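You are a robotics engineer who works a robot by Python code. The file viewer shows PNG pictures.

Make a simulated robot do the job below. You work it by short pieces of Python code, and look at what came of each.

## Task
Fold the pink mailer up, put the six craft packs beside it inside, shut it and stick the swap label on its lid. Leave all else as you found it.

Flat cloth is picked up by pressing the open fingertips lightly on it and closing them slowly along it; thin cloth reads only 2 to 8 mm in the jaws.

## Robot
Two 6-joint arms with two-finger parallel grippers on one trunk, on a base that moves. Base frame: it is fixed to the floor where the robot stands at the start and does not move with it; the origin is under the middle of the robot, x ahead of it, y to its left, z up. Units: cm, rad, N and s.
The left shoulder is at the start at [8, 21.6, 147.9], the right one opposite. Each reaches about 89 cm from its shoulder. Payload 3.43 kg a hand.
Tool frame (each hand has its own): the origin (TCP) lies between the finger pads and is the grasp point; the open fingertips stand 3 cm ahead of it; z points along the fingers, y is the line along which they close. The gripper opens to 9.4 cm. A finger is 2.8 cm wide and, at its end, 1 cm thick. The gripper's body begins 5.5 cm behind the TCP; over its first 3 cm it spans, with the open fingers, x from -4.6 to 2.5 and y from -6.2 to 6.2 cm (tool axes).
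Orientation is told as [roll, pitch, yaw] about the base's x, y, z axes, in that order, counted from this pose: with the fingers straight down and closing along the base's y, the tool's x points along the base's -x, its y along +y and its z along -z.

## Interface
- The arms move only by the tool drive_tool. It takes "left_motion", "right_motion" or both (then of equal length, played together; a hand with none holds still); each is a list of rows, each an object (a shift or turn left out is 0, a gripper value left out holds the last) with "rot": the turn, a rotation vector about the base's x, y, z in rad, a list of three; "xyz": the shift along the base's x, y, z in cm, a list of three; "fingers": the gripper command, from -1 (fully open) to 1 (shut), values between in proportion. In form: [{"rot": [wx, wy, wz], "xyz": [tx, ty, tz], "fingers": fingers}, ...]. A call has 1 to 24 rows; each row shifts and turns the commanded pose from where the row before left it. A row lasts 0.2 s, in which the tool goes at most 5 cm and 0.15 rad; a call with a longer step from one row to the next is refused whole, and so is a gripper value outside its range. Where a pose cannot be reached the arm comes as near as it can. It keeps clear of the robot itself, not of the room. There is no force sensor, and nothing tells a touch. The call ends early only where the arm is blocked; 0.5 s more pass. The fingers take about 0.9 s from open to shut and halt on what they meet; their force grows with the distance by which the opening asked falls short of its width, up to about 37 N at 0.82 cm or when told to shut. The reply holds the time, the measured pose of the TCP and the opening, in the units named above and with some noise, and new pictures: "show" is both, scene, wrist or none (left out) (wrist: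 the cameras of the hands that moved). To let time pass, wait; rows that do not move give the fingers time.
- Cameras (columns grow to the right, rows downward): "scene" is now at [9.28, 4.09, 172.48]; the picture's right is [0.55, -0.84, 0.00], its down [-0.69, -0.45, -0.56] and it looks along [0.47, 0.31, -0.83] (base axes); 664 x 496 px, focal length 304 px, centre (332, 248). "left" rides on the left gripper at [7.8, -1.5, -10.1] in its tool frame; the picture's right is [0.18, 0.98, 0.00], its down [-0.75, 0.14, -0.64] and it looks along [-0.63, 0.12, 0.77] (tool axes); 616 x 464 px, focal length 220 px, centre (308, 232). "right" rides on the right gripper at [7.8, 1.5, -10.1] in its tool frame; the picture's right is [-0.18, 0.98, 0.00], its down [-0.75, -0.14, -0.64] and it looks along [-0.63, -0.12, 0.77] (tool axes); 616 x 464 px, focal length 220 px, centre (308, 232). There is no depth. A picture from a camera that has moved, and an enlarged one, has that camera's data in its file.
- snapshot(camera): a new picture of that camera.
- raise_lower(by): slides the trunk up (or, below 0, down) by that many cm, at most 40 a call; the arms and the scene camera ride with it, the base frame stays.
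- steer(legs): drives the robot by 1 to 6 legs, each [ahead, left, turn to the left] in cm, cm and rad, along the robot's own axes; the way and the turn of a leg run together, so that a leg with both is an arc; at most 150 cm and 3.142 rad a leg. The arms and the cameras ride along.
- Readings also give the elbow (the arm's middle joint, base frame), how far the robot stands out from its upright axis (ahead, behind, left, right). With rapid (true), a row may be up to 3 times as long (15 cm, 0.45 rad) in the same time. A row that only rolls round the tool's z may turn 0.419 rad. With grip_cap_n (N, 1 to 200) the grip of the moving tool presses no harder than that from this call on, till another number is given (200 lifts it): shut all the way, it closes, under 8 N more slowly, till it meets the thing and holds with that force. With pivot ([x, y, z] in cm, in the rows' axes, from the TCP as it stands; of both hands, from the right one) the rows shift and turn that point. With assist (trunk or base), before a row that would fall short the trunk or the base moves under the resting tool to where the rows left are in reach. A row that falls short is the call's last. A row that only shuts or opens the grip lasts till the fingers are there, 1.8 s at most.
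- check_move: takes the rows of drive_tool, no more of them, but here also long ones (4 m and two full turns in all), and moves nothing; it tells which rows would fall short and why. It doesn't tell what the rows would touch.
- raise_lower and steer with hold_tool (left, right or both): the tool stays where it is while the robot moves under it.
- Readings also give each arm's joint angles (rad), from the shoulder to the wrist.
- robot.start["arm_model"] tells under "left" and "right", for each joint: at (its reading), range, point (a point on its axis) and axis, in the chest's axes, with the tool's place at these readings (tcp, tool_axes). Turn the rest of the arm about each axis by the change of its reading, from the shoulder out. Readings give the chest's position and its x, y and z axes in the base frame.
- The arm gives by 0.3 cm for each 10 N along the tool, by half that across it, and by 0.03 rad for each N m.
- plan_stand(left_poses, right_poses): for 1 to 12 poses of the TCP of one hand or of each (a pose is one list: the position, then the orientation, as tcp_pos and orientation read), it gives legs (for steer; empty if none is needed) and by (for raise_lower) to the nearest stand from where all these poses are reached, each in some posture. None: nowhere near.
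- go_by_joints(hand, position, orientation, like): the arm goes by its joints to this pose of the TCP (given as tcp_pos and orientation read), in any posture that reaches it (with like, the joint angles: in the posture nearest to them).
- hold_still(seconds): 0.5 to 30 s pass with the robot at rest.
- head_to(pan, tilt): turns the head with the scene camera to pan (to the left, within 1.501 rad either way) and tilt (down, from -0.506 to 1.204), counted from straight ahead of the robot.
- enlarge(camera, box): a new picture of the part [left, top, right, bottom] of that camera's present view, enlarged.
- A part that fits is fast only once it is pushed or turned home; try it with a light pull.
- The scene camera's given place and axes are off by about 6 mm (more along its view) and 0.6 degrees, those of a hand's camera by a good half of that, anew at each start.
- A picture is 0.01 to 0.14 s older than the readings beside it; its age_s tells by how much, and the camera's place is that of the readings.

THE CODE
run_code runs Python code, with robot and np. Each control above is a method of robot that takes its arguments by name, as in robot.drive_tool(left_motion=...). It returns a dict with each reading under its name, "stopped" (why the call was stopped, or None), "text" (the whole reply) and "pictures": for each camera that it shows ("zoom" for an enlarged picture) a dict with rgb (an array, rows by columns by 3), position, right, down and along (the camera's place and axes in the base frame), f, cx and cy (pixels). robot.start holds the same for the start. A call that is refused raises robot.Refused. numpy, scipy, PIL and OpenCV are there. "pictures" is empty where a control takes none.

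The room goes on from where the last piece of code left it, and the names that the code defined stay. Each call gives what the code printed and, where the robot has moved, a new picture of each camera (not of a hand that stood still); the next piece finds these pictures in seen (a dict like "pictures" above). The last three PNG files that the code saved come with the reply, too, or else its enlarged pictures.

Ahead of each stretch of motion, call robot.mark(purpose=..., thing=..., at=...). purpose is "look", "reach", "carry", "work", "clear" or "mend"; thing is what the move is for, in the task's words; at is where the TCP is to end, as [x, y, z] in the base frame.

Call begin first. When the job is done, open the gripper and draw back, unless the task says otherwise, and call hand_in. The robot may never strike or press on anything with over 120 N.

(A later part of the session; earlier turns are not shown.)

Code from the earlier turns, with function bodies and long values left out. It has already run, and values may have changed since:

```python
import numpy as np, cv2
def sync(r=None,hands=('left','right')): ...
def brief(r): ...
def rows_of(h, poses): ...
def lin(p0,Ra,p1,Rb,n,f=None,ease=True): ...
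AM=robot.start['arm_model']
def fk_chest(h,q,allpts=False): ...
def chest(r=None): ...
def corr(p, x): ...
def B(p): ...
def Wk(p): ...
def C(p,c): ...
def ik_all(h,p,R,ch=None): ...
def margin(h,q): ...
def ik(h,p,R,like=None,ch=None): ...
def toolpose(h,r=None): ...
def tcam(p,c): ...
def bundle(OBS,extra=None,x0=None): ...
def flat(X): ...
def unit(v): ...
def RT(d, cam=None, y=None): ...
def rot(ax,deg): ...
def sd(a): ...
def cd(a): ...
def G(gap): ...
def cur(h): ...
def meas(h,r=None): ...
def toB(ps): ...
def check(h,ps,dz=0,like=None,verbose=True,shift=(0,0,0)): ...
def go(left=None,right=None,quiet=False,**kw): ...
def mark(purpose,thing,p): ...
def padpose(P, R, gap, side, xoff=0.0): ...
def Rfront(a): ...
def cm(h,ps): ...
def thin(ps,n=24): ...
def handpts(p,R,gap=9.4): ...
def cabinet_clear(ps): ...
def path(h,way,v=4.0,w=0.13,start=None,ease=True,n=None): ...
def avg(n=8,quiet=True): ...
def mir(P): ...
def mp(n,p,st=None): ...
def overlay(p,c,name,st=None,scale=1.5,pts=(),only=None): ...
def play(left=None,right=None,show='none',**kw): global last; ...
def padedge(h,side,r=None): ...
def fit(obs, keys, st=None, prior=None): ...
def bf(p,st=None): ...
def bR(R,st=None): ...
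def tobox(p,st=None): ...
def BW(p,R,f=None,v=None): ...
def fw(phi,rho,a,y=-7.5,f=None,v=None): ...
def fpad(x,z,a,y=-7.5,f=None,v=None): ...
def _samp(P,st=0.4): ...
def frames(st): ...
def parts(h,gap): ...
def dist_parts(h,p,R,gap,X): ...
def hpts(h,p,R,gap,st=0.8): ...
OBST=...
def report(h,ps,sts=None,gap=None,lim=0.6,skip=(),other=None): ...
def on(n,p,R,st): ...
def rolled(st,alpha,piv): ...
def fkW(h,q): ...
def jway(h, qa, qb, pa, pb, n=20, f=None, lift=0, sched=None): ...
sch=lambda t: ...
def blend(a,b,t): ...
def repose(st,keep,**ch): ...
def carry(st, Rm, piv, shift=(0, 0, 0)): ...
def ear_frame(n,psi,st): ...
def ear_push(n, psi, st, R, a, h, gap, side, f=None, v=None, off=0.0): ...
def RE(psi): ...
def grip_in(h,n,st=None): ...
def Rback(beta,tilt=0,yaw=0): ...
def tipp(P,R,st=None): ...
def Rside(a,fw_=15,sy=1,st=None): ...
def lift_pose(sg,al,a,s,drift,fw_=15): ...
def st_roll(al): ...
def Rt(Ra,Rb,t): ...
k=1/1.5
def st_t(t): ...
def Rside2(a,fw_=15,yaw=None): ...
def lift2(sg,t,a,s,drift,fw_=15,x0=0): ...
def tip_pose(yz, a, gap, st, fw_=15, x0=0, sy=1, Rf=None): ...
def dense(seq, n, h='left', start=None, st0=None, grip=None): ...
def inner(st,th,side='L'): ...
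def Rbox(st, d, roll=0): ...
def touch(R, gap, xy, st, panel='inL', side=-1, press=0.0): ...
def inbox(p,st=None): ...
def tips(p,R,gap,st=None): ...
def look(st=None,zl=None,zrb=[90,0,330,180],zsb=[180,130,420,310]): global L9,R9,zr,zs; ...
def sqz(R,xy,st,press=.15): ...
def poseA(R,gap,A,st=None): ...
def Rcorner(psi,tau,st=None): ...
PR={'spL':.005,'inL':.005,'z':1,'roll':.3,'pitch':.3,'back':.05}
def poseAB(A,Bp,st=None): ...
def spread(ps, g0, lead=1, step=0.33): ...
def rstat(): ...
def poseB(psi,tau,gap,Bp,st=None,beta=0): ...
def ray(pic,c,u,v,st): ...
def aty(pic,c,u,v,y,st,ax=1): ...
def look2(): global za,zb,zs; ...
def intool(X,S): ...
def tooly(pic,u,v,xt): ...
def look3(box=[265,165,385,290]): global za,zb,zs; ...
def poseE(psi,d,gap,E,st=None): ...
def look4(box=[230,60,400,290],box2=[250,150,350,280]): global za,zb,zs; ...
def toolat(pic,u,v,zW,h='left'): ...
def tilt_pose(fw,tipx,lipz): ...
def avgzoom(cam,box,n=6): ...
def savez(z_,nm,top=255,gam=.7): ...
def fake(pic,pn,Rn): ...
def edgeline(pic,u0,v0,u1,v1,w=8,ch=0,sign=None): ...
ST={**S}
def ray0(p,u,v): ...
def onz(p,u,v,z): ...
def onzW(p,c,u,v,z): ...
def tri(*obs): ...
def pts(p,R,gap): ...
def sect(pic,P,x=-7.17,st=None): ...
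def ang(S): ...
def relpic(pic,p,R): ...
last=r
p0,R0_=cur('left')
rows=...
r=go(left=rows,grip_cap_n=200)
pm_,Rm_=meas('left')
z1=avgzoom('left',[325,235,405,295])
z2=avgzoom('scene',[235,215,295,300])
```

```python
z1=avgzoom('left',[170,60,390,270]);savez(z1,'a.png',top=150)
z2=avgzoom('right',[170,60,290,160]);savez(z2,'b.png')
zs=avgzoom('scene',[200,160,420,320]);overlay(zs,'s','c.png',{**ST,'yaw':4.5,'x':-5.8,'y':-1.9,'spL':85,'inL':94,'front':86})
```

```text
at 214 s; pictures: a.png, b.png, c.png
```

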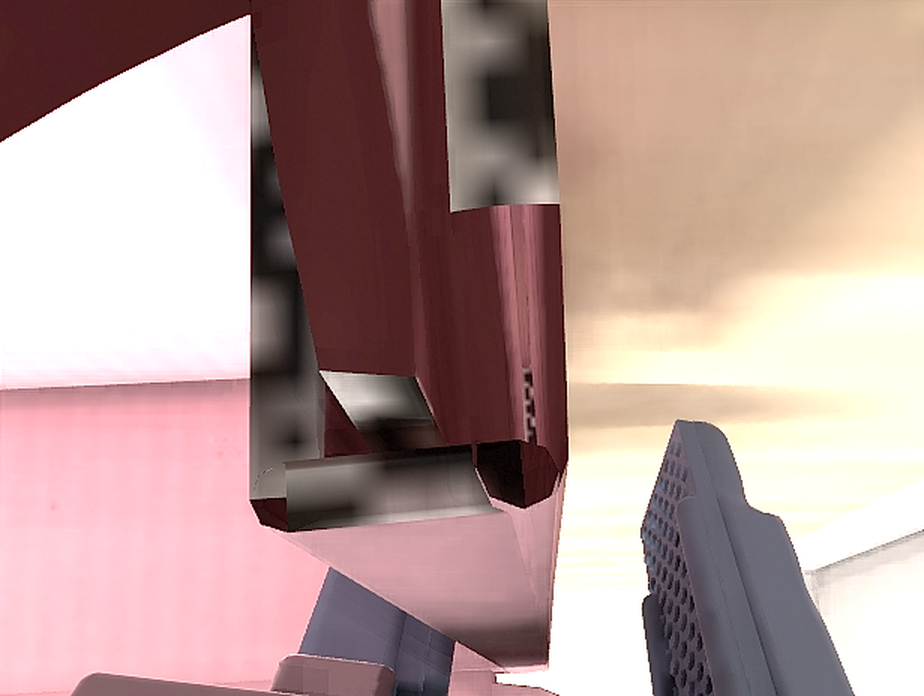

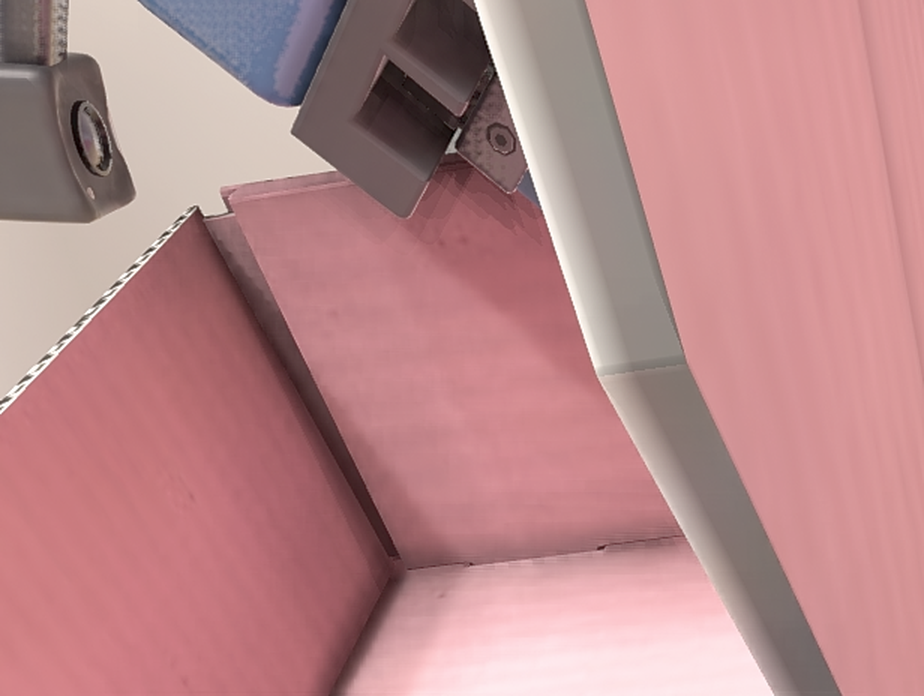

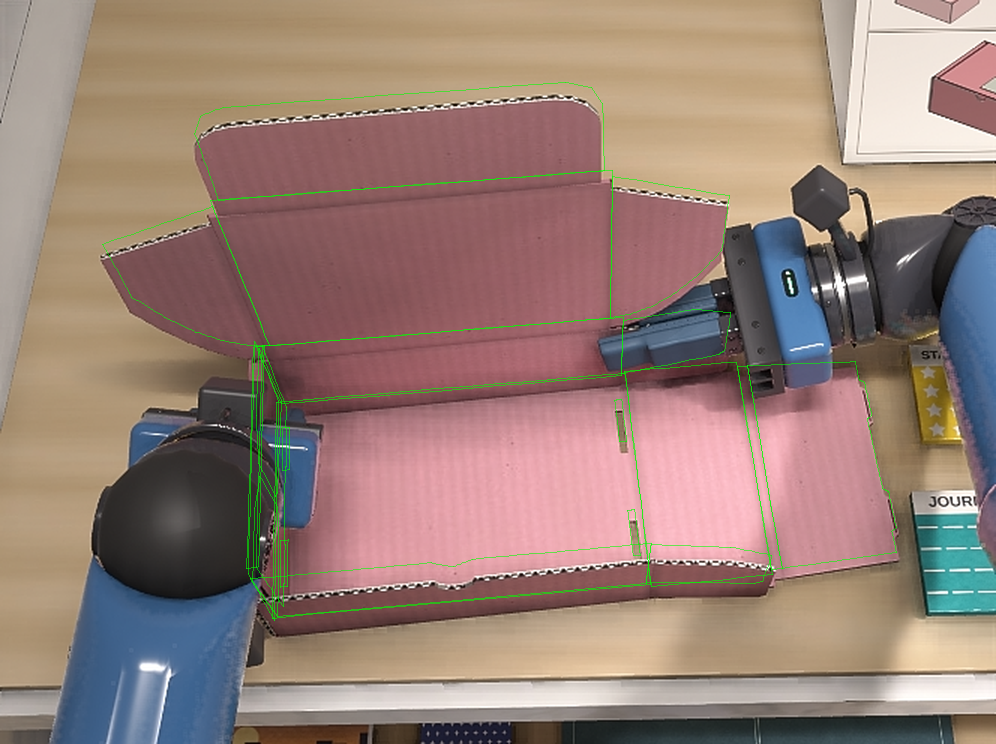

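```python
import linecache,re
ks=[k_ for k_ in linecache.cache if not k_.startswith('/')]
print(len(ks),ks[:3],ks[-3:])
HIST={}
for k_ in ks:
    e=linecache.cache[k_]
    if len(e)>=3: HIST[k_]=''.join(e[2])
for k_,s in HIST.items():
    ms=re.findall(r"mark\('(\w+)','([^']*)'",s)
    if ms: print(k_,ms)
```

```text
178 ['code0', 'code1', 'code2'] ['code175', 'code176', 'code177']
code21 [('reach', 'pink mailer')]
code23 [('reach', 'pink mailer')]
code27 [('reach', 'pink mailer')]
code28 [('work', 'pink mailer front wall')]
code30 [('mend', 'pink mailer front wall')]
code31 [('work', 'pink mailer front wall')]
code37 [('work', 'pink mailer')]
code39 [('work', 'pink mailer')]
code41 [('work', 'pink mailer front wall')]
code43 [('look', 'pink mailer front wall')]
code44 [('work', 'pink mailer front wall')]
code47 [('look', 'pink mailer front wall')]
code50 [('work', 'pink mailer front wall')]
code52 [('work', 'pink mailer front wall')]
code57 [('reach', 'pink mailer front wall')]
code59 [('work', 'pink mailer')]
code63 [('reach', 'pink mailer back wall')]
code64 [('work', 'pink mailer back wall')]
code65 [('work', 'pink mailer back wall')]
code68 [('reach', 'pink mailer back wall'), ('carry', 'pink mailer')]
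code69 [('mend', 'pink mailer')]
code72 [('reach', 'pink mailer left front ear')]
code73 [('work', 'pink mailer left front ear')]
code74 [('mend', 'pink mailer left front ear')]
code76 [('mend', 'pink mailer left front ear')]
code78 [('work', 'pink mailer left front ear')]
code79 [('work', 'pink mailer left front ear'), ('clear', 'pink mailer left front ear')]
code83 [('reach', 'pink mailer left back ear'), ('work', 'pink mailer left back ear')]
code85 [('work', 'pink mailer left back ear'), ('clear', 'pink mailer left back ear')]
code88 [('reach', 'pink mailer left side wall')]
code95 [('work', 'pink mailer: left side wall')]
code99 [('work', 'pink mailer: left side wall')]
code102 [('work', 'pink mailer: left side wall')]
code105 [('work', 'pink mailer: left inner wall')]
code108 [('work', 'pink mailer: left inner wall')]
code111 [('work', 'pink mailer: front wall')]
code114 [('work', 'pink mailer: front wall')]
code120 [('work', 'pink mailer: front wall')]
code123 [('work', 'pink mailer: left inner wall')]
code125 [('work', 'pink mailer: left inner wall')]
code128 [('work', 'pink mailer: left inner wall')]
code131 [('work', 'pink mailer: left inner wall tabs')]
code134 [('work', 'pink mailer: front wall')]
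code138 [('work', 'pink mailer: front wall')]
code139 [('work', 'pink mailer: left inner wall tabs')]
code142 [('work', 'pink mailer: left double wall')]
code145 [('work', 'pink mailer: left inner wall tabs')]
code147 [('work', 'pink mailer: left inner wall tabs')]
code148 [('work', 'pink mailer: left inner wall tabs')]
code151 [('work', 'pink mailer: left inner wall tabs')]
code156 [('work', 'pink mailer: left inner wall tabs')]
code157 [('work', 'pink mailer: left inner wall tabs')]
code167 [('work', 'pink mailer: left inner wall top')]
code169 [('work', 'pink mailer: left inner wall')]
code171 [('work', 'pink mailer: left inner wall')]
code172 [('work', 'pink mailer: left inner wall top')]
code175 [('clear', 'pink mailer: left inner wall')]
at 214 s; pictures: none, as the robot has not moved
```

```python
obs=[(zs,'s','wingR',(26.2,-16.6),728*k,204*k),(zs,'s','lid',(29.15,-10.28),612*k,181*k),(zs,'s','lid',(29.15,10.28),208*k,217*k),(zs,'s','wingL',(26.2,16.6),102*k,259*k),
(zs,'s','inR',(-6.8,-26.48),898*k,562*k),(zs,'s','inR',(6.8,-26.48),856*k,364*k),(zs,'s','base',(5.46,-10.92),622*k,411*k),(zs,'s','base',(2.41,-10.92),627*k,451*k),(zs,'s','base',(-2.41,-10.92),637*k,521*k),(zs,'s','front',(-14.68,-11.07),648*k,564*k),(zs,'s','front',(-14.68,1.12),436*k,582*k),(zs,'s','front',(-7.4,11.07,-.25),275*k,636*k),(zs,'s','fearR',(-12.9,-18),773*k,573*k)]
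ST=fit(obs,['x','y','yaw','back','lid','front','fearR'],{**ST,'yaw':4.5,'x':-6.5,'y':-1.9,'spL':86,'inL':93,'front':86,'z':-0.05,'pitch':0,'roll':0},PR)
overlay(zs,'s','a.png',ST)
rr=robot.snapshot(camera='right')['pictures']['right'];overlay(rr,'r','b.png',ST)
zq=avgzoom('scene',[350,170,570,330]);savez(zq,'c.png',gam=1)
print(OBST);print(grip_in('right','back'),grip_in('left','base'))
print(last['left_joint angles'],last['right_joint angles']);print({h:AM[h]['range'] for h in AM} if 'range' in AM['left'] else AM['left'].keys())
```

```text
{'x': -6.63, 'y': -1.91, 'yaw': 4.99, 'back': 90.88, 'lid': 0.63, 'front': 82.41, 'fearR': -6.99} res cm [0.04, 0.07, -0.03, 0.02, -0.06, -0.09, -0.17, -0.0, 0.05, -0.09, -0.05, 0.35, -0.04, -0.11, -0.01, -0.0, -0.08, -0.07, 0.31, -0.12, -0.2, 0.08, 0.12, -0.07, 0.12, -0.01]
{'board': ((-17.8, -72, -50), (40, 27.8, -0.2)), 'top': ((-19.2, -82, -50), (41, 37, -0.85)), 'cabinet': ((-19.2, 36.4, -50), (43, 90, 35.2)), 'packs': ((-15, -54, -1), (15, -30.2, 1.6)), 'card': ((19.8, -74, -1), (40, -28.6, 32)), 'dispenser': ((-5, -72, -1), (13, -57, 10)), 'wall': ((41, -100, -50), (60, 100, 100))}
(array([ 13.89, -12.78,  -0.19]), array([[ 0.98,  0.05, -0.18],
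       [ 0.17,  0.04,  0.98],
       [ 0.06, -1.  ,  0.03]])) (array([ 3.07, 11.79,  5.63]), array([[-0.75,  0.13,  0.65],
       [ 0.21,  0.98,  0.05],
       [-0.63,  0.17, -0.76]]))
[-0.117, -0.216, 0.0, 2.014, -0.216, -1.119, 0.065] [0.03, 0.546, 0.0, 0.66, 1.342, -1.665, 1.11]
{'left': [[-1.8675, 1.8675], [-1.15192, 2.16421], [0.0, 0.0], [0.03491, 2.56563], [-2.86234, 2.86234], [-2.00713, 2.00713], [-3.00197, 3.00197]], 'right': [[-1.8675, 1.8675], [-1.15192, 2.16421], [0.0, 0.0], [0.03491, 2.56563], [-2.86234, 2.86234], [-2.00713, 2.00713], [-3.00197, 3.00197]]}
at 214 s; pictures: a.png, b.png, c.png
```

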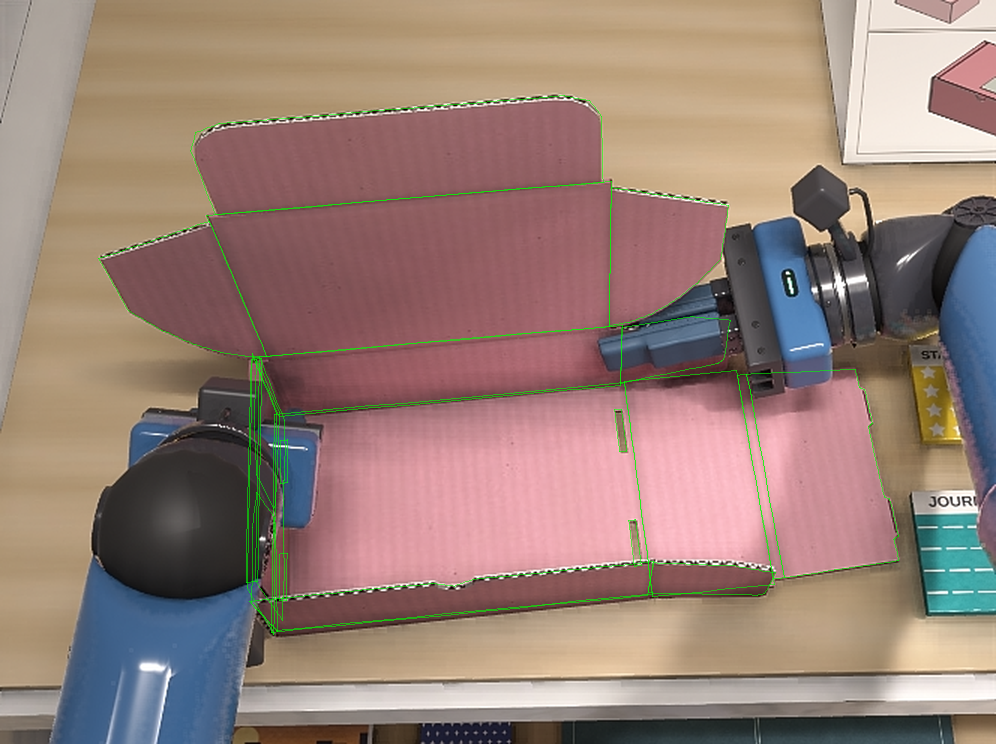

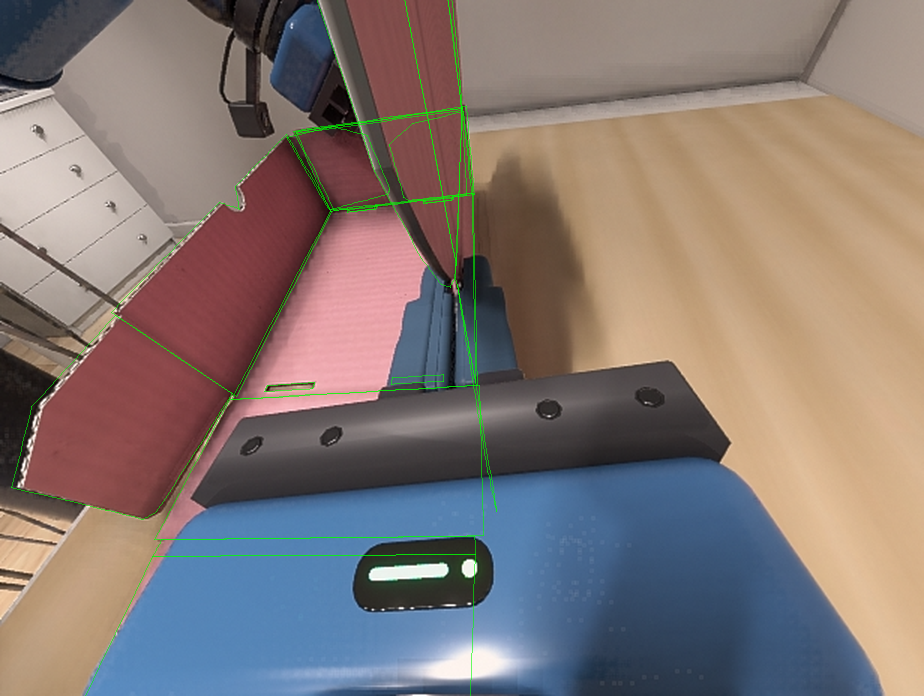

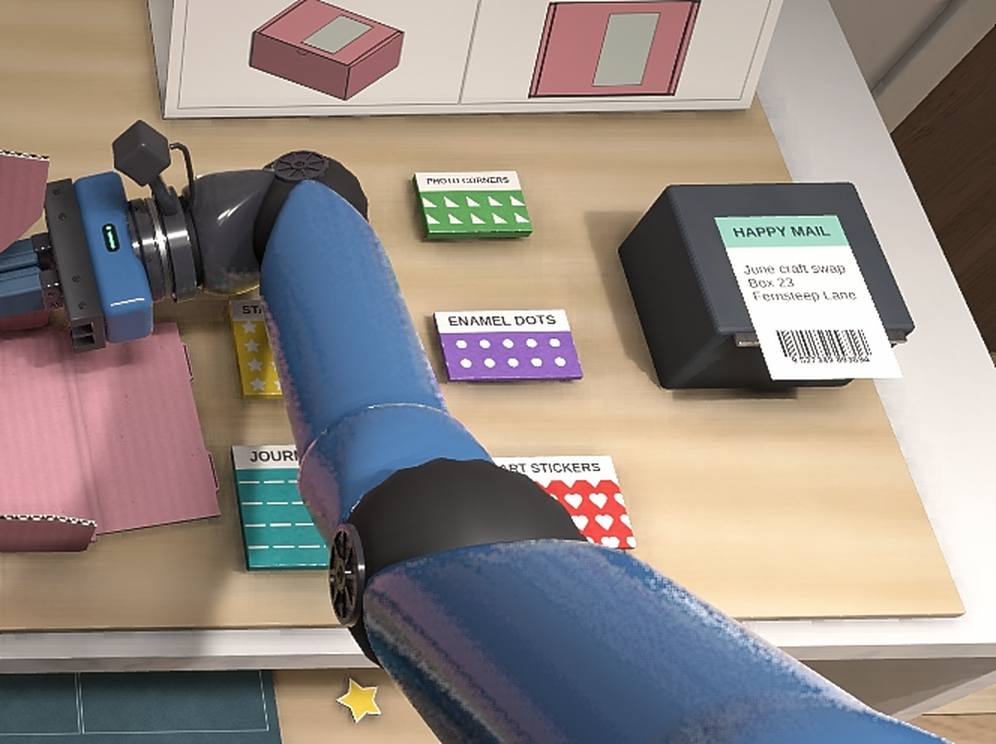

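```python
ST.update(front=85.5,bearR=0)
Rh=Rbox(ST,(sd(32),0,-cd(32)));ph=mp('base',[0.9,10.97,4.6],ST)-np.array([-0.2,0.1,0.22])
pl=path('left',[(ph,Rh,None)],v=1.0,w=.08)
pl=[(p,R,f) for p,R,f in pl[:-1]]+[(ph,Rh,1.0)]
report('left',pl[:-1],ST,lim=1.0);check('left',pl)
HL=(inbox(ph),frames(ST)['base'][0].T@Rh)
S1={**ST,'x':-6.3,'y':0.8,'yaw':-1.5,'back':86.5}
def Rear(yaw,pitch,st): return frames(st)['base'][0]@RT([sd(yaw)*cd(pitch),cd(yaw)*cd(pitch),-sd(pitch)],cam=[0,0,1])
def boxpose(P,st): return on('base',P[0],P[1],st)
def tobx(p,R,st): F=frames(st)['base'];return F[0].T@(p-F[1]),F[0].T@R
gE=3.0
g0=tobx(*cur('right'),ST)
e0=ear_push('bearR',0,S1,Rear(3,15,S1),5.0,4.9,gE,1,off=0.45);g1=tobx(e0[0],e0[1],S1)
print(g0[0],g1[0])
n=7;ts=np.cumsum([.5,1,1,1,1,1,.5])/6
sts=[blend({**ST,'back':87},S1,t) for t in ts]
plB=[(*boxpose(HL,s),None) for s in sts]
prB=[(*boxpose((g0[0]+(g1[0]-g0[0])*t,Rt(g0[1],g1[1],t)),s),None) for t,s in zip(ts,sts)]
report('right',prB,sts,gap=gE,lim=1.0);check('right',prB);check('left',pl+plB)
psis=[5,20,35,50,65,80,95,110,125,138,150]
arc=[ear_push('bearR',s,S1,Rear(3+min(s,60)/6,15+min(s,60)/15,S1),5.0-0.5*max(0,s-90)/60,4.7,gE,1) for s in psis]
report('right',arc,[{**S1,'bearR':s} for s in psis],gap=gE,lim=1.5);check('right',prB+arc)
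for a,s in zip(arc,psis): report('right',[a],{**S1,'bearR':s},gap=gE,lim=.8)
```

```text
left near: cam/front 0.4@0, rail/inL 0.4@0, rail/spL 0.4@0, rail/outL 0.5@3, f-/inL 0.5@0, cam/fearL 0.6@0, cam/outL 0.6@0, F-/inL 0.6@0, rail/fearL 0.7@3, cam/inL 0.8@0, cam/spL 0.8@0, F-/spL 0.8@0
left rows 5 margin (np.float64(0.54), 'row', 3, 'joint', 4) max joint step 0.04 wrist dist 43.0 end q [-0.11 -0.2   0.    2.02 -0.12 -1.27  0.22]
[  7.16 -12.91   6.13] [  6.88 -18.86   5.49]
right near: f+/bearR 0.7@4, F+/bearR 0.7@5, f+/back 0.7@0, f+/lid 0.8@0, f+/wingR 0.8@0, F+/wingR 1.0@0
right rows 7 margin (np.float64(0.35), 'row', 0, 'joint', 6) max joint step 0.08 wrist dist 66.3 end q [ 0.12  0.31  0.    1.07  1.3  -1.59  1.37]
left rows 12 margin (np.float64(0.54), 'row', 3, 'joint', 4) max joint step 0.04 wrist dist 43.4 end q [ 0.03 -0.17  0.    1.99  0.02 -1.27 -0.03]
right near: f+/bearR 0.2@6, F+/bearR 0.6@0, f-/bearR 1.3@4, rail/wingR 1.4@10
right rows 18 margin (np.float64(0.35), 'row', 0, 'joint', 6) max joint step 0.12 wrist dist 66.3 end q [-0.12  0.05  0.    1.47  1.24 -1.23  1.64]
right near: f+/bearR 0.3@0, F+/bearR 0.6@0
right near: f+/bearR 0.4@0
right near: f+/bearR 0.3@0
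right near: f+/bearR 0.3@0
right near: f+/bearR 0.3@0
right near: f+/bearR 0.2@0
right near: f+/bearR 0.2@0
right near: f+/bearR 0.2@0
right near: f+/bearR 0.2@0
right near: f+/bearR 0.3@0
right near: f+/bearR 0.3@0
at 214 s; pictures: none, as the robot has not moved
```

```python
mark('reach','pink mailer: left double wall',ph)
r=go(left=pl+[(ph,Rh,None)]*3);rstat()
print('grip in box',tobx(*meas('left'),ST)[0])
pr0,Rr0=cur('right')
prB2=[(pr0,Rr0,G(gE)),(pr0,Rr0,None)]+prB;plB2=[(ph,Rh,None)]*2+plB
mark('reach','pink mailer: right back ear',prB[-1][0])
r=go(left=plB2,right=prB2,show='both');ST=dict(S1)
zs=avgzoom('scene',[200,160,420,320]);overlay(zs,'s','a.png',ST)
overlay(r['pictures']['right'],'r','b.png',ST);overlay(r['pictures']['left'],'l','c.png',ST)
```

```text
left at [-6.47  8.94  4.52] err [ 0.02 -0.05  0.19] rot err [-0.001, -0.007, 0.003] gap 1.32
right err [ 0.07 -0.    0.06] [0.003, -0.0, 0.004] 0.61
grip in box [ 1.11 10.8   4.57]
left at [-4.99 11.67  4.54] err [-0.07  0.04  0.21] rot err [0.002, -0.005, -0.0] gap 1.32
right at [  0.02 -18.22   5.64] err [-0.07  0.01  0.2 ] rot err [0.002, -0.007, 0.008] gap 3.0
at 219 s; pictures: scene, right, left, a.png, b.png, c.png
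```

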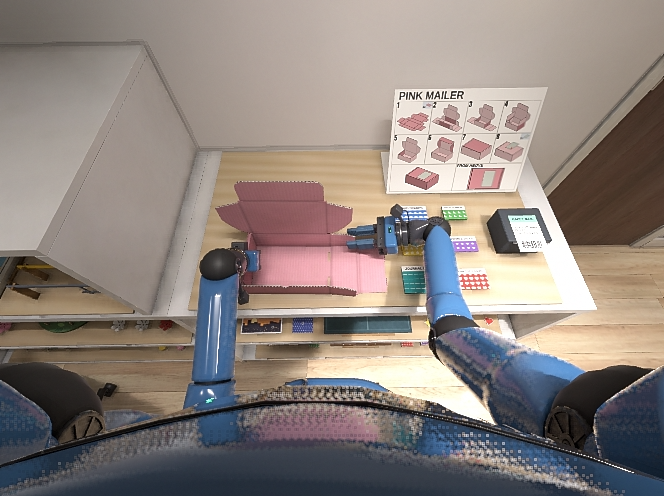

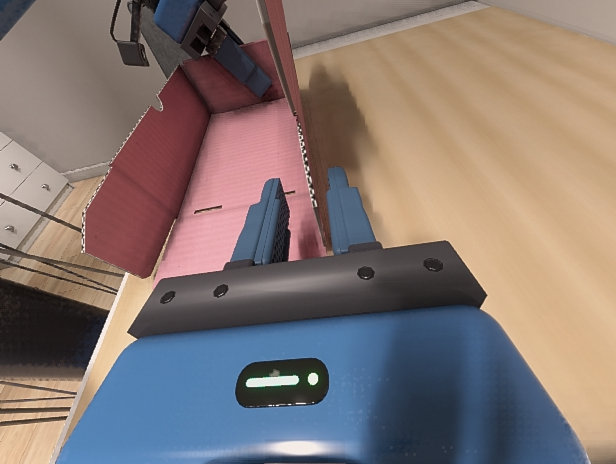

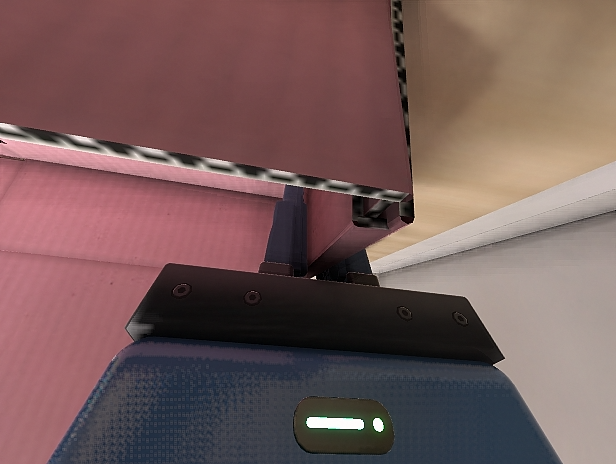

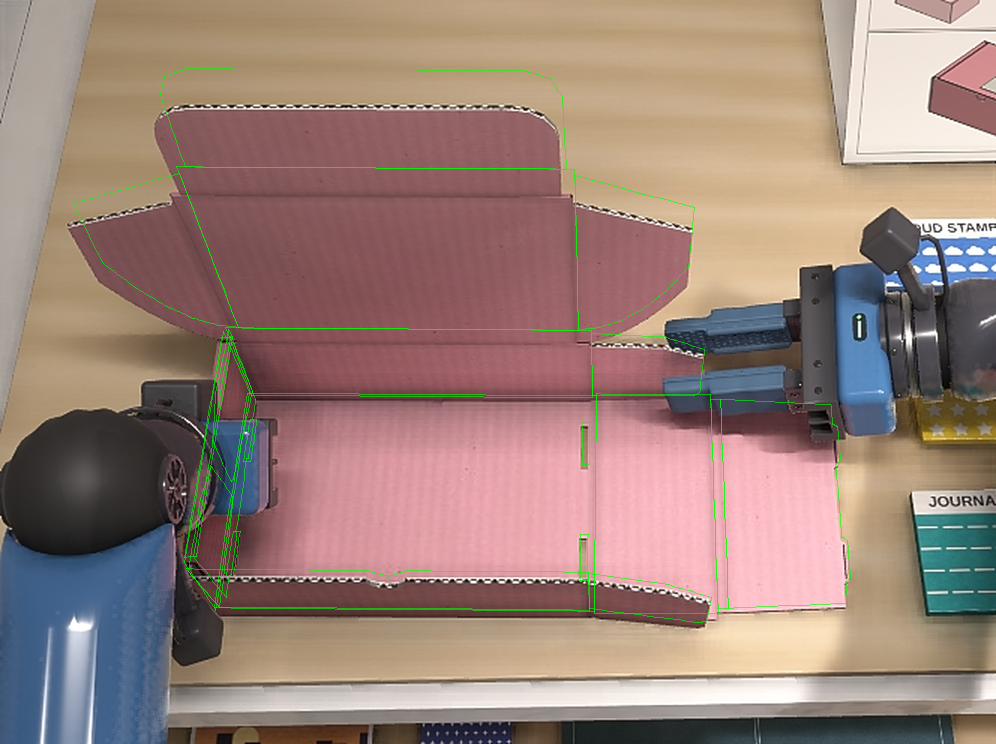

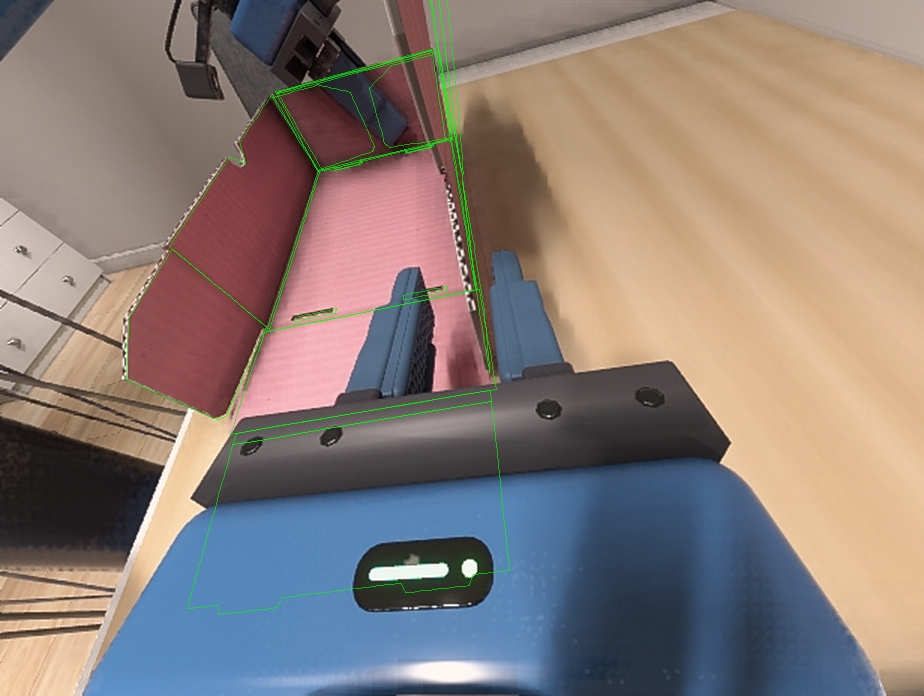

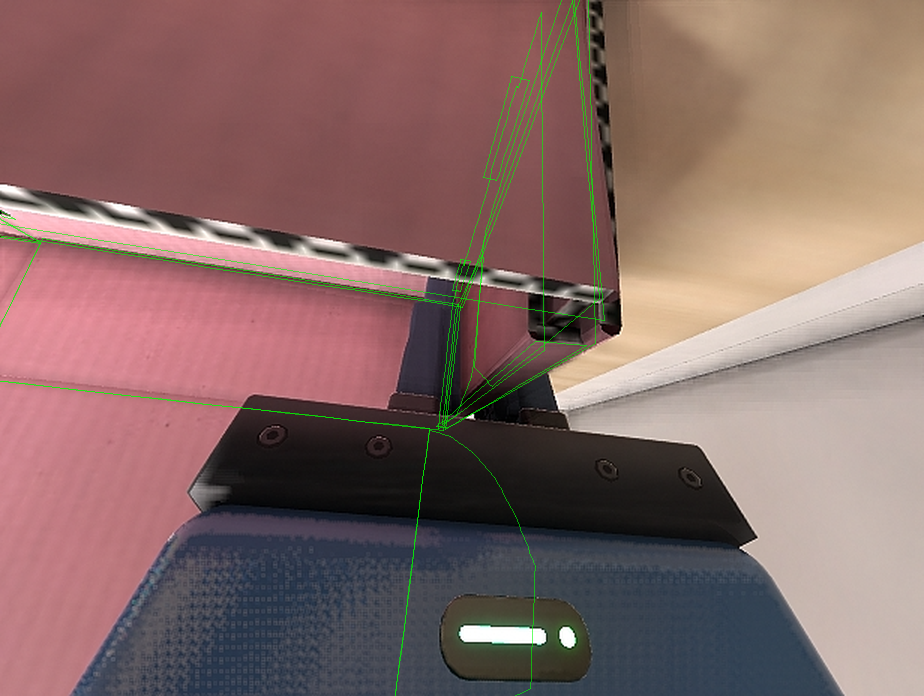

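```python
obs=[(zs,'s','wingR',(26.2,-16.6),693*k,231*k),(zs,'s','lid',(29.15,-10.28),573*k,196*k),(zs,'s','lid',(29.15,10.28),170*k,194*k),(zs,'s','wingL',(26.2,16.6),68*k,226*k),
(zs,'s','inR',(-6.8,-26.48),846*k,607*k),(zs,'s','base',(5.46,-10.92),587*k,427*k),(zs,'s','base',(2.41,-10.92),587*k,468*k),(zs,'s','base',(-2.41,-10.92),586*k,538*k),(zs,'s','front',(-14.68,-11.07),589*k,582*k),(zs,'s','front',(-14.68,1.12),368*k,579*k),(zs,'s','front',(-7.4,-11.07,-.25),592*k,617*k),(zs,'s','fearR',(-12.9,-18),710*k,603*k),(zs,'s','back',(14.83,-11.07),591*k,343*k)]
ST=fit(obs,['x','y','yaw','back','lid','front','fearR'],{**ST,'back':91},PR)
psis=[5,20,35,50,65,80,95,110,125,138,150]
arc=[ear_push('bearR',s,ST,Rear(3+min(s,60)/6,15+min(s,60)/15,ST),5.0-0.5*max(0,s-90)/60,4.7,gE,1,off=-0.2*(s>60)) for s in psis]
report('right',arc,[{**ST,'bearR':s} for s in psis],gap=gE,lim=1.5)
pr=path('right',arc,v=1.25);check('right',pr);print(len(pr),cm('right',pr))
mark('work','pink mailer: right back ear',pr[-1][0])
r=go(right=pr+[pr[-1]]*2,show='both');print('left err',meas('left')[0]-cur('left')[0],last['left_finger_gap'])
zs=avgzoom('scene',[200,160,420,320]);overlay(zs,'s','a.png',{**ST,'bearR':150})
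overlay(r['pictures']['right'],'r','b.png',{**ST,'bearR':150})
```

```text
{'x': -6.58, 'y': 0.85, 'yaw': -1.42, 'back': 91.26, 'lid': -0.78, 'front': 83.51, 'fearR': -5.97} res cm [0.05, -0.02, 0.01, -0.03, 0.02, -0.03, -0.09, 0.07, 0.08, -0.0, 0.11, -0.1, 0.08, -0.0, 0.08, 0.01, -0.07, -0.05, -0.15, 0.03, -0.19, 0.08, 0.1, 0.01, -0.02, -0.02]
right near: f+/bearR -0.0@6, F+/bearR 0.6@0, rail/wingR 1.2@10, rail/fearR 1.2@6, f-/bearR 1.5@6
right rows 13 margin (np.float64(0.42), 'row', 0, 'joint', 6) max joint step 0.1 wrist dist 61.8 end q [-0.12  0.03  0.    1.48  1.24 -1.22  1.63]
13 every row is in reach
right at [-5.24 -8.84  5.54] err [-0.21  0.22  0.08] rot err [0.005, -0.004, 0.004] gap 3.0
left err [-0.06  0.02  0.21] 1.32
at 223 s; pictures: scene, right, a.png, b.png
```

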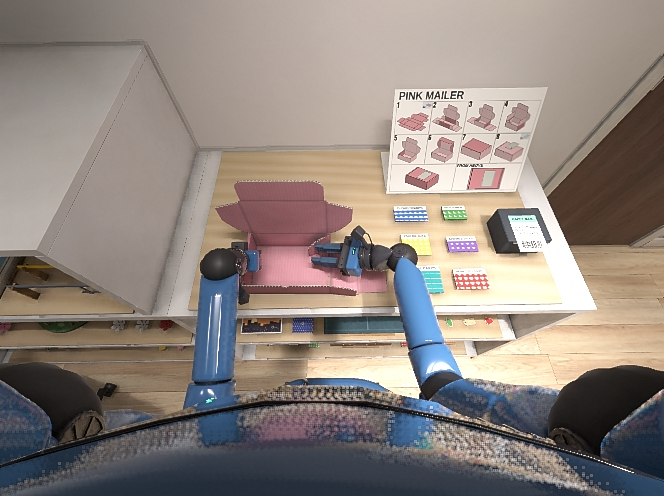

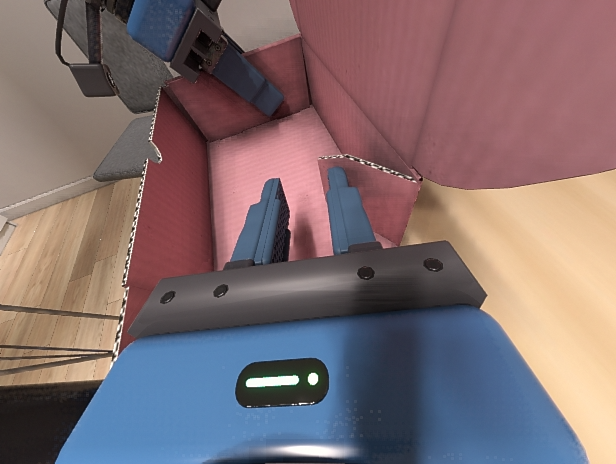

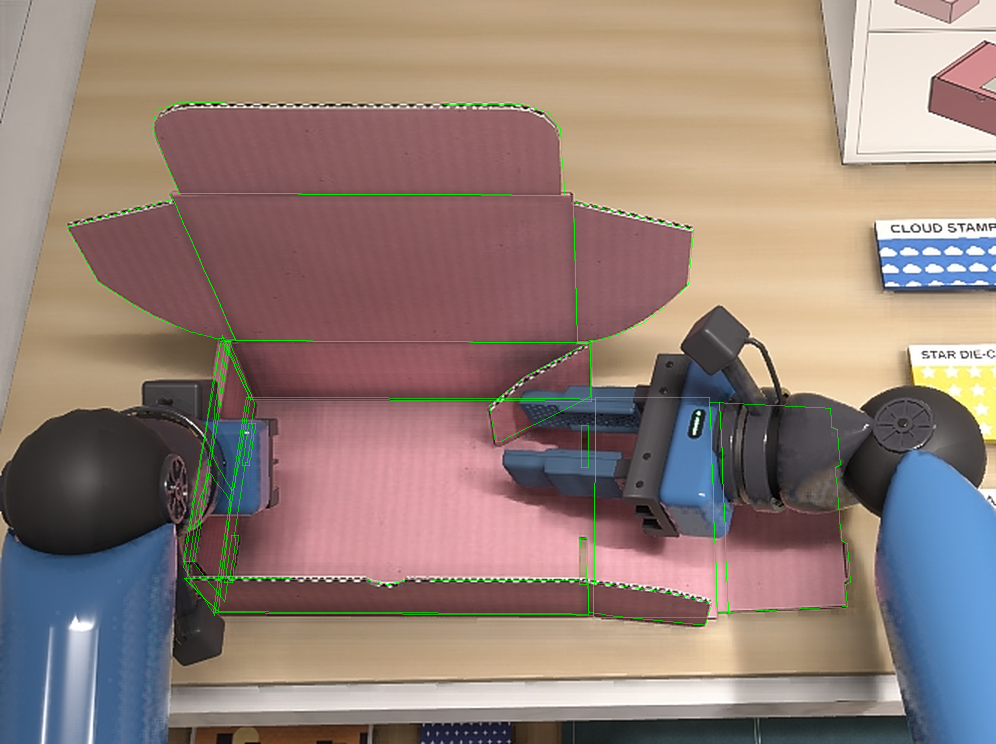

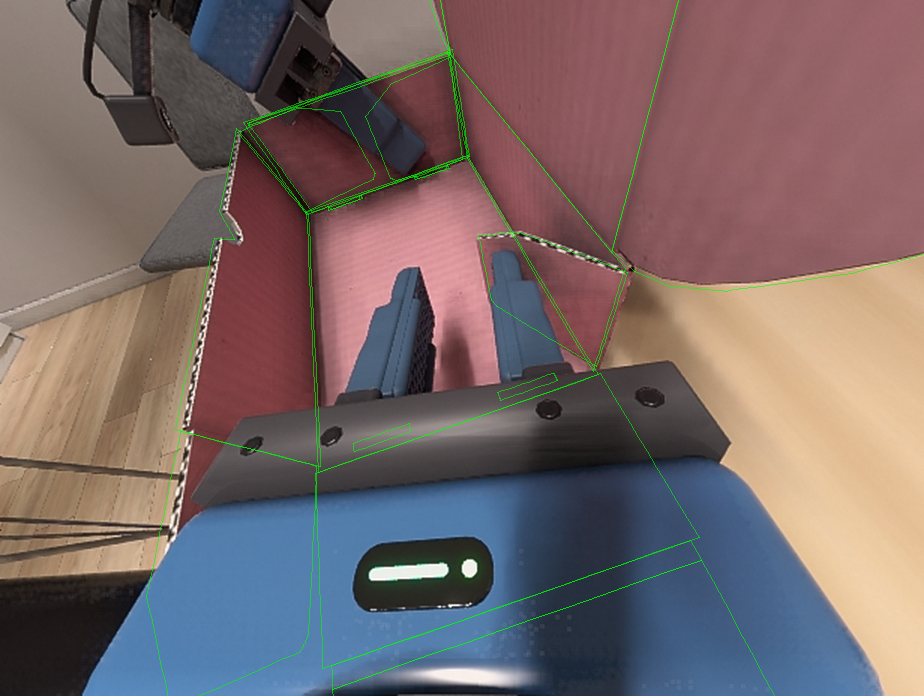

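```python
def Rs(a,fw_,st): return frames(st)['base'][0]@rot([0,1,0],-fw_)@RT([0,sd(a),-cd(a)],cam=[-1,0,0])
def tipat(P,R,st): return mp('base',P,st)-3*R[:,2]
ST['bearR']=150;SA={**ST,'bearR':85}
p,R=cur('right');Rf=Rs(10,10,ST)
w0=ear_push('fearR',-6,ST,Rf,5.0,4.2,0,0,off=1.0)
R1,R2,R3=Rt(R,Rf,.12),Rt(R,Rf,.45),Rt(R,Rf,.85)
print(inbox(p+3*R[:,2]),inbox(w0[0]+3*Rf[:,2]))
way=[(tipat([0.6,-11.0,5.6],R1,ST),R1,None,2.0),(tipat([-3.0,-14.5,9.3],R2,ST),R2,1.0),(tipat([-9.2,-16.3,9.4],R3,ST),R3,None),(tipat([-11.0,-16.3,7.2],Rf,ST),Rf,None),(w0[0],Rf,None,1.8)]
pa=path('right',way,v=2.5,w=.135)
report('right',pa[3:],SA,lim=1.5,other=[(*cur('left'),None)]);report('right',pa[:3],ST,lim=1.5);check('right',pa);print(len(pa),cm('right',pa))
psis=[0,18,35,50,65,80,95,110,125,138,150]
SW={**SA,'front':87}
arc=[ear_push('fearR',s,SW if s<110 else {**SW,'front':85},Rf,5.0-0.4*max(0,s-90)/60,4.2,0,0,off=-0.2*(s>60)) for s in psis]
report('right',arc,[{**SW,'fearR':s} for s in psis],gap=.1,lim=1.5,other=[(*cur('left'),None)])
pb=path('right',arc,v=1.3,start=pa[-1][:2]);check('right',pa+pb);print(len(pb))
```

```text
[ 2.43 -7.11  4.53] [-11.   -15.77   3.72]
right near: f+/bearR 0.7@0, f-/bearR 1.0@0, f+/fearR 1.0@13, f-/fearR 1.0@14, F-/fearR 1.4@15, F+/fearR 1.4@15
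right near: f+/bearR 0.8@0, rail/wingR 1.4@0
right rows 19 margin (np.float64(0.04), 'row', 13, 'joint', 6) max joint step 0.1 wrist dist 54.8 end q [-0.51 -0.2   0.    2.17  0.07 -1.74  0.52]
19 every row is in reach
right near: f+/fearR -0.1@10, F+/fearR -0.1@6, f-/fearR 0.1@0, F-/fearR 0.3@10
right rows 32 margin (np.float64(0.04), 'row', 13, 'joint', 6) max joint step 0.1 wrist dist 54.8 end q [-0.6   0.08  0.    1.9   0.05 -1.74  0.6 ]
13
at 223 s; pictures: scene
```

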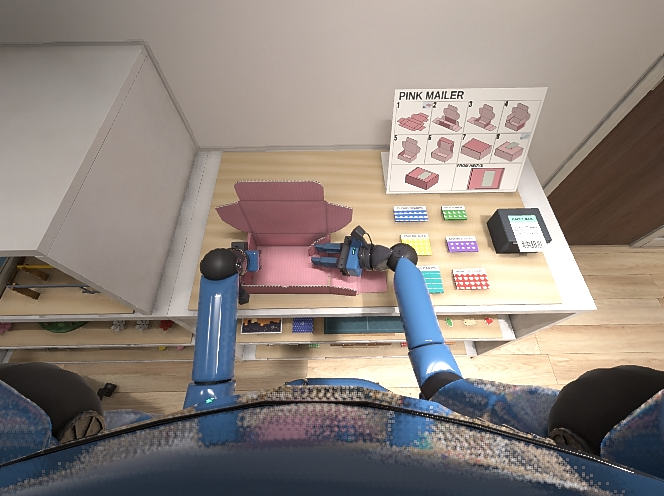

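```python
Rf=Rs(10,15,ST)
w0=ear_push('fearR',-6,ST,Rf,5.0,4.2,0,0,off=1.0)
R1,R2,R3=Rt(R,Rf,.12),Rt(R,Rf,.45),Rt(R,Rf,.85)
way=[(tipat([0.6,-11.0,5.6],R1,ST),R1,None,2.0),(tipat([-3.0,-14.5,9.3],R2,ST),R2,1.0),(tipat([-9.2,-16.3,9.4],R3,ST),R3,None),(tipat([-11.2,-16.1,7.2],Rf,ST),Rf,None),(w0[0],Rf,None,1.8)]
pa=path('right',way,v=2.5,w=.135)
report('right',pa[3:],SA,lim=1.5,other=[(*cur('left'),None)]);check('right',pa)
mark('reach','pink mailer: right front ear',pa[-1][0])
r=go(right=pa,show='both')
zs=avgzoom('scene',[200,160,420,320]);overlay(zs,'s','a.png',SA)
overlay(r['pictures']['right'],'r','b.png',SA)
```

```text
right near: f+/bearR 0.8@0, f-/bearR 1.0@0, f-/fearR 1.1@14, f+/fearR 1.2@13
right rows 19 margin (np.float64(0.1), 'row', 11, 'joint', 6) max joint step 0.1 wrist dist 54.7 end q [-0.55 -0.25  0.    2.2   0.01 -1.64  0.53]
right at [-18.61 -15.13   6.65] err [0.14 0.01 0.13] rot err [-0.003, 0.003, 0.003] gap 0.01
at 227 s; pictures: scene, right, a.png, b.png
```

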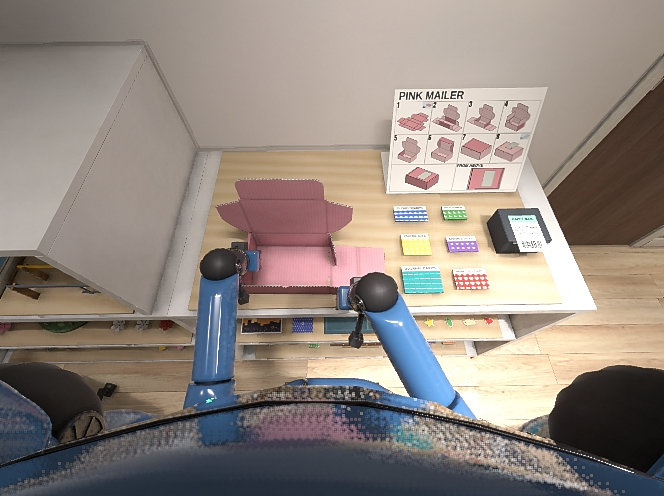

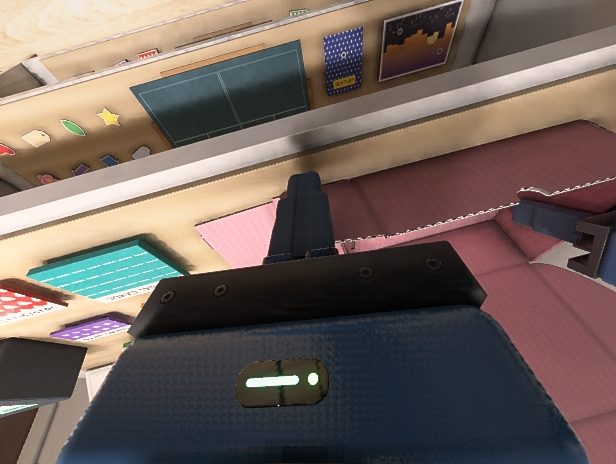

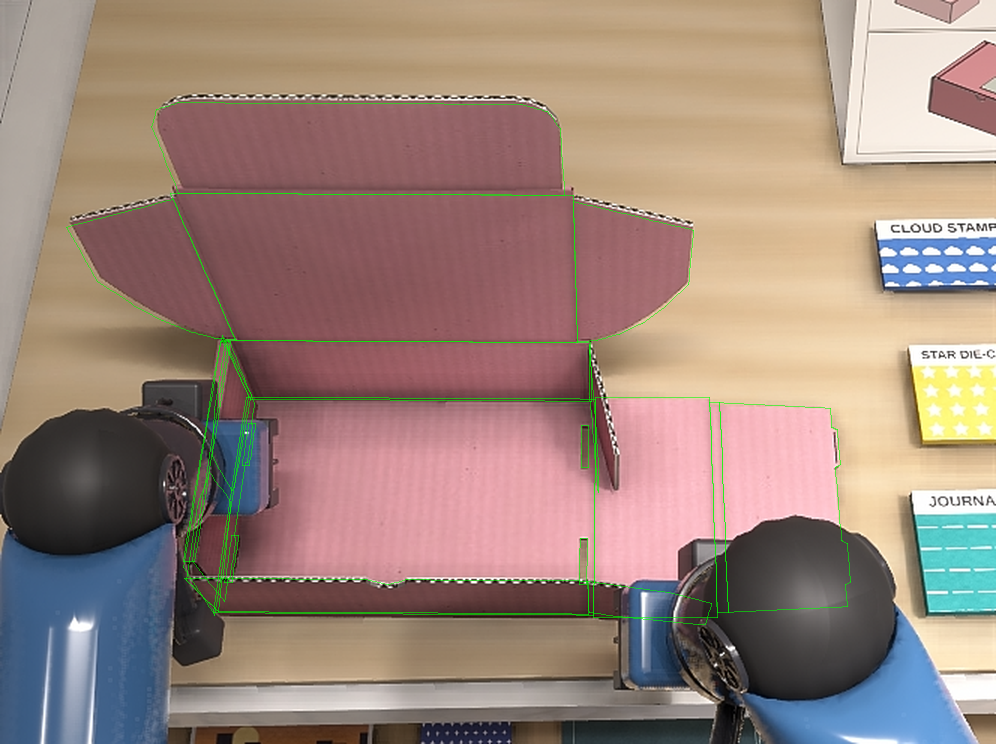

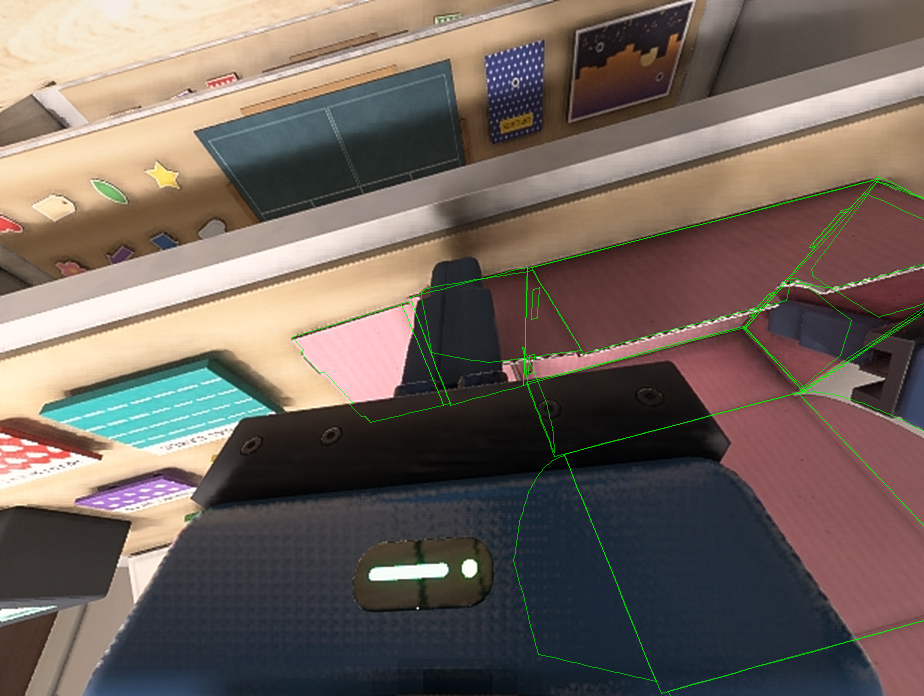

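```python
PK={}
PK['s1']=avgzoom('scene',[385,195,505,305]);PK['r1']=avgzoom('right',[0,220,200,370],3);PK['s2']=avgzoom('scene',[475,195,565,265])
SA['bearR']=78;SW={**SA,'front':87}
psis=[0,18,35,50,65,80,95,110,125,137,147]
arc=[ear_push('fearR',s,SW if s<110 else {**SW,'front':85},Rf,5.0-0.4*max(0,s-90)/60,4.2,0,0,off=-0.2*(s>60)) for s in psis]
report('right',arc,[{**SW,'fearR':s} for s in psis],gap=.1,lim=2.5,other=[(*cur('left'),None)])
pb=path('right',arc,v=1.3);check('right',pb)
mark('work','pink mailer: right front ear',pb[-1][0])
r=go(right=pb+[pb[-1]]*2,show='both');print('left err',meas('left')[0]-cur('left')[0],last['left_finger_gap'])
ST={**SW,'front':85,'fearR':150}
zs=avgzoom('scene',[200,160,420,320]);overlay(zs,'s','a.png',ST)
overlay(r['pictures']['right'],'r','b.png',ST)
```

```text
right near: f+/fearR -0.2@10, F+/fearR -0.2@10, f-/fearR 0.1@0, F-/fearR 0.2@10, F-/front 1.7@10, F+/front 1.7@10, f-/bearR 1.7@6, f+/front 1.9@10, f-/front 1.9@10, f+/bearR 1.9@6
right rows 13 margin (np.float64(0.34), 'row', 7, 'joint', 6) max joint step 0.03 wrist dist 44.8 end q [-0.63  0.04  0.    1.94 -0.01 -1.66  0.6 ]
right at [-11.42  -7.76   7.32] err [-0.02 -0.08  0.09] rot err [-0.003, 0.003, 0.003] gap 0.01
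left err [-0.1   0.02  0.2 ] 1.32
at 230 s; pictures: scene, right, a.png, b.png
```

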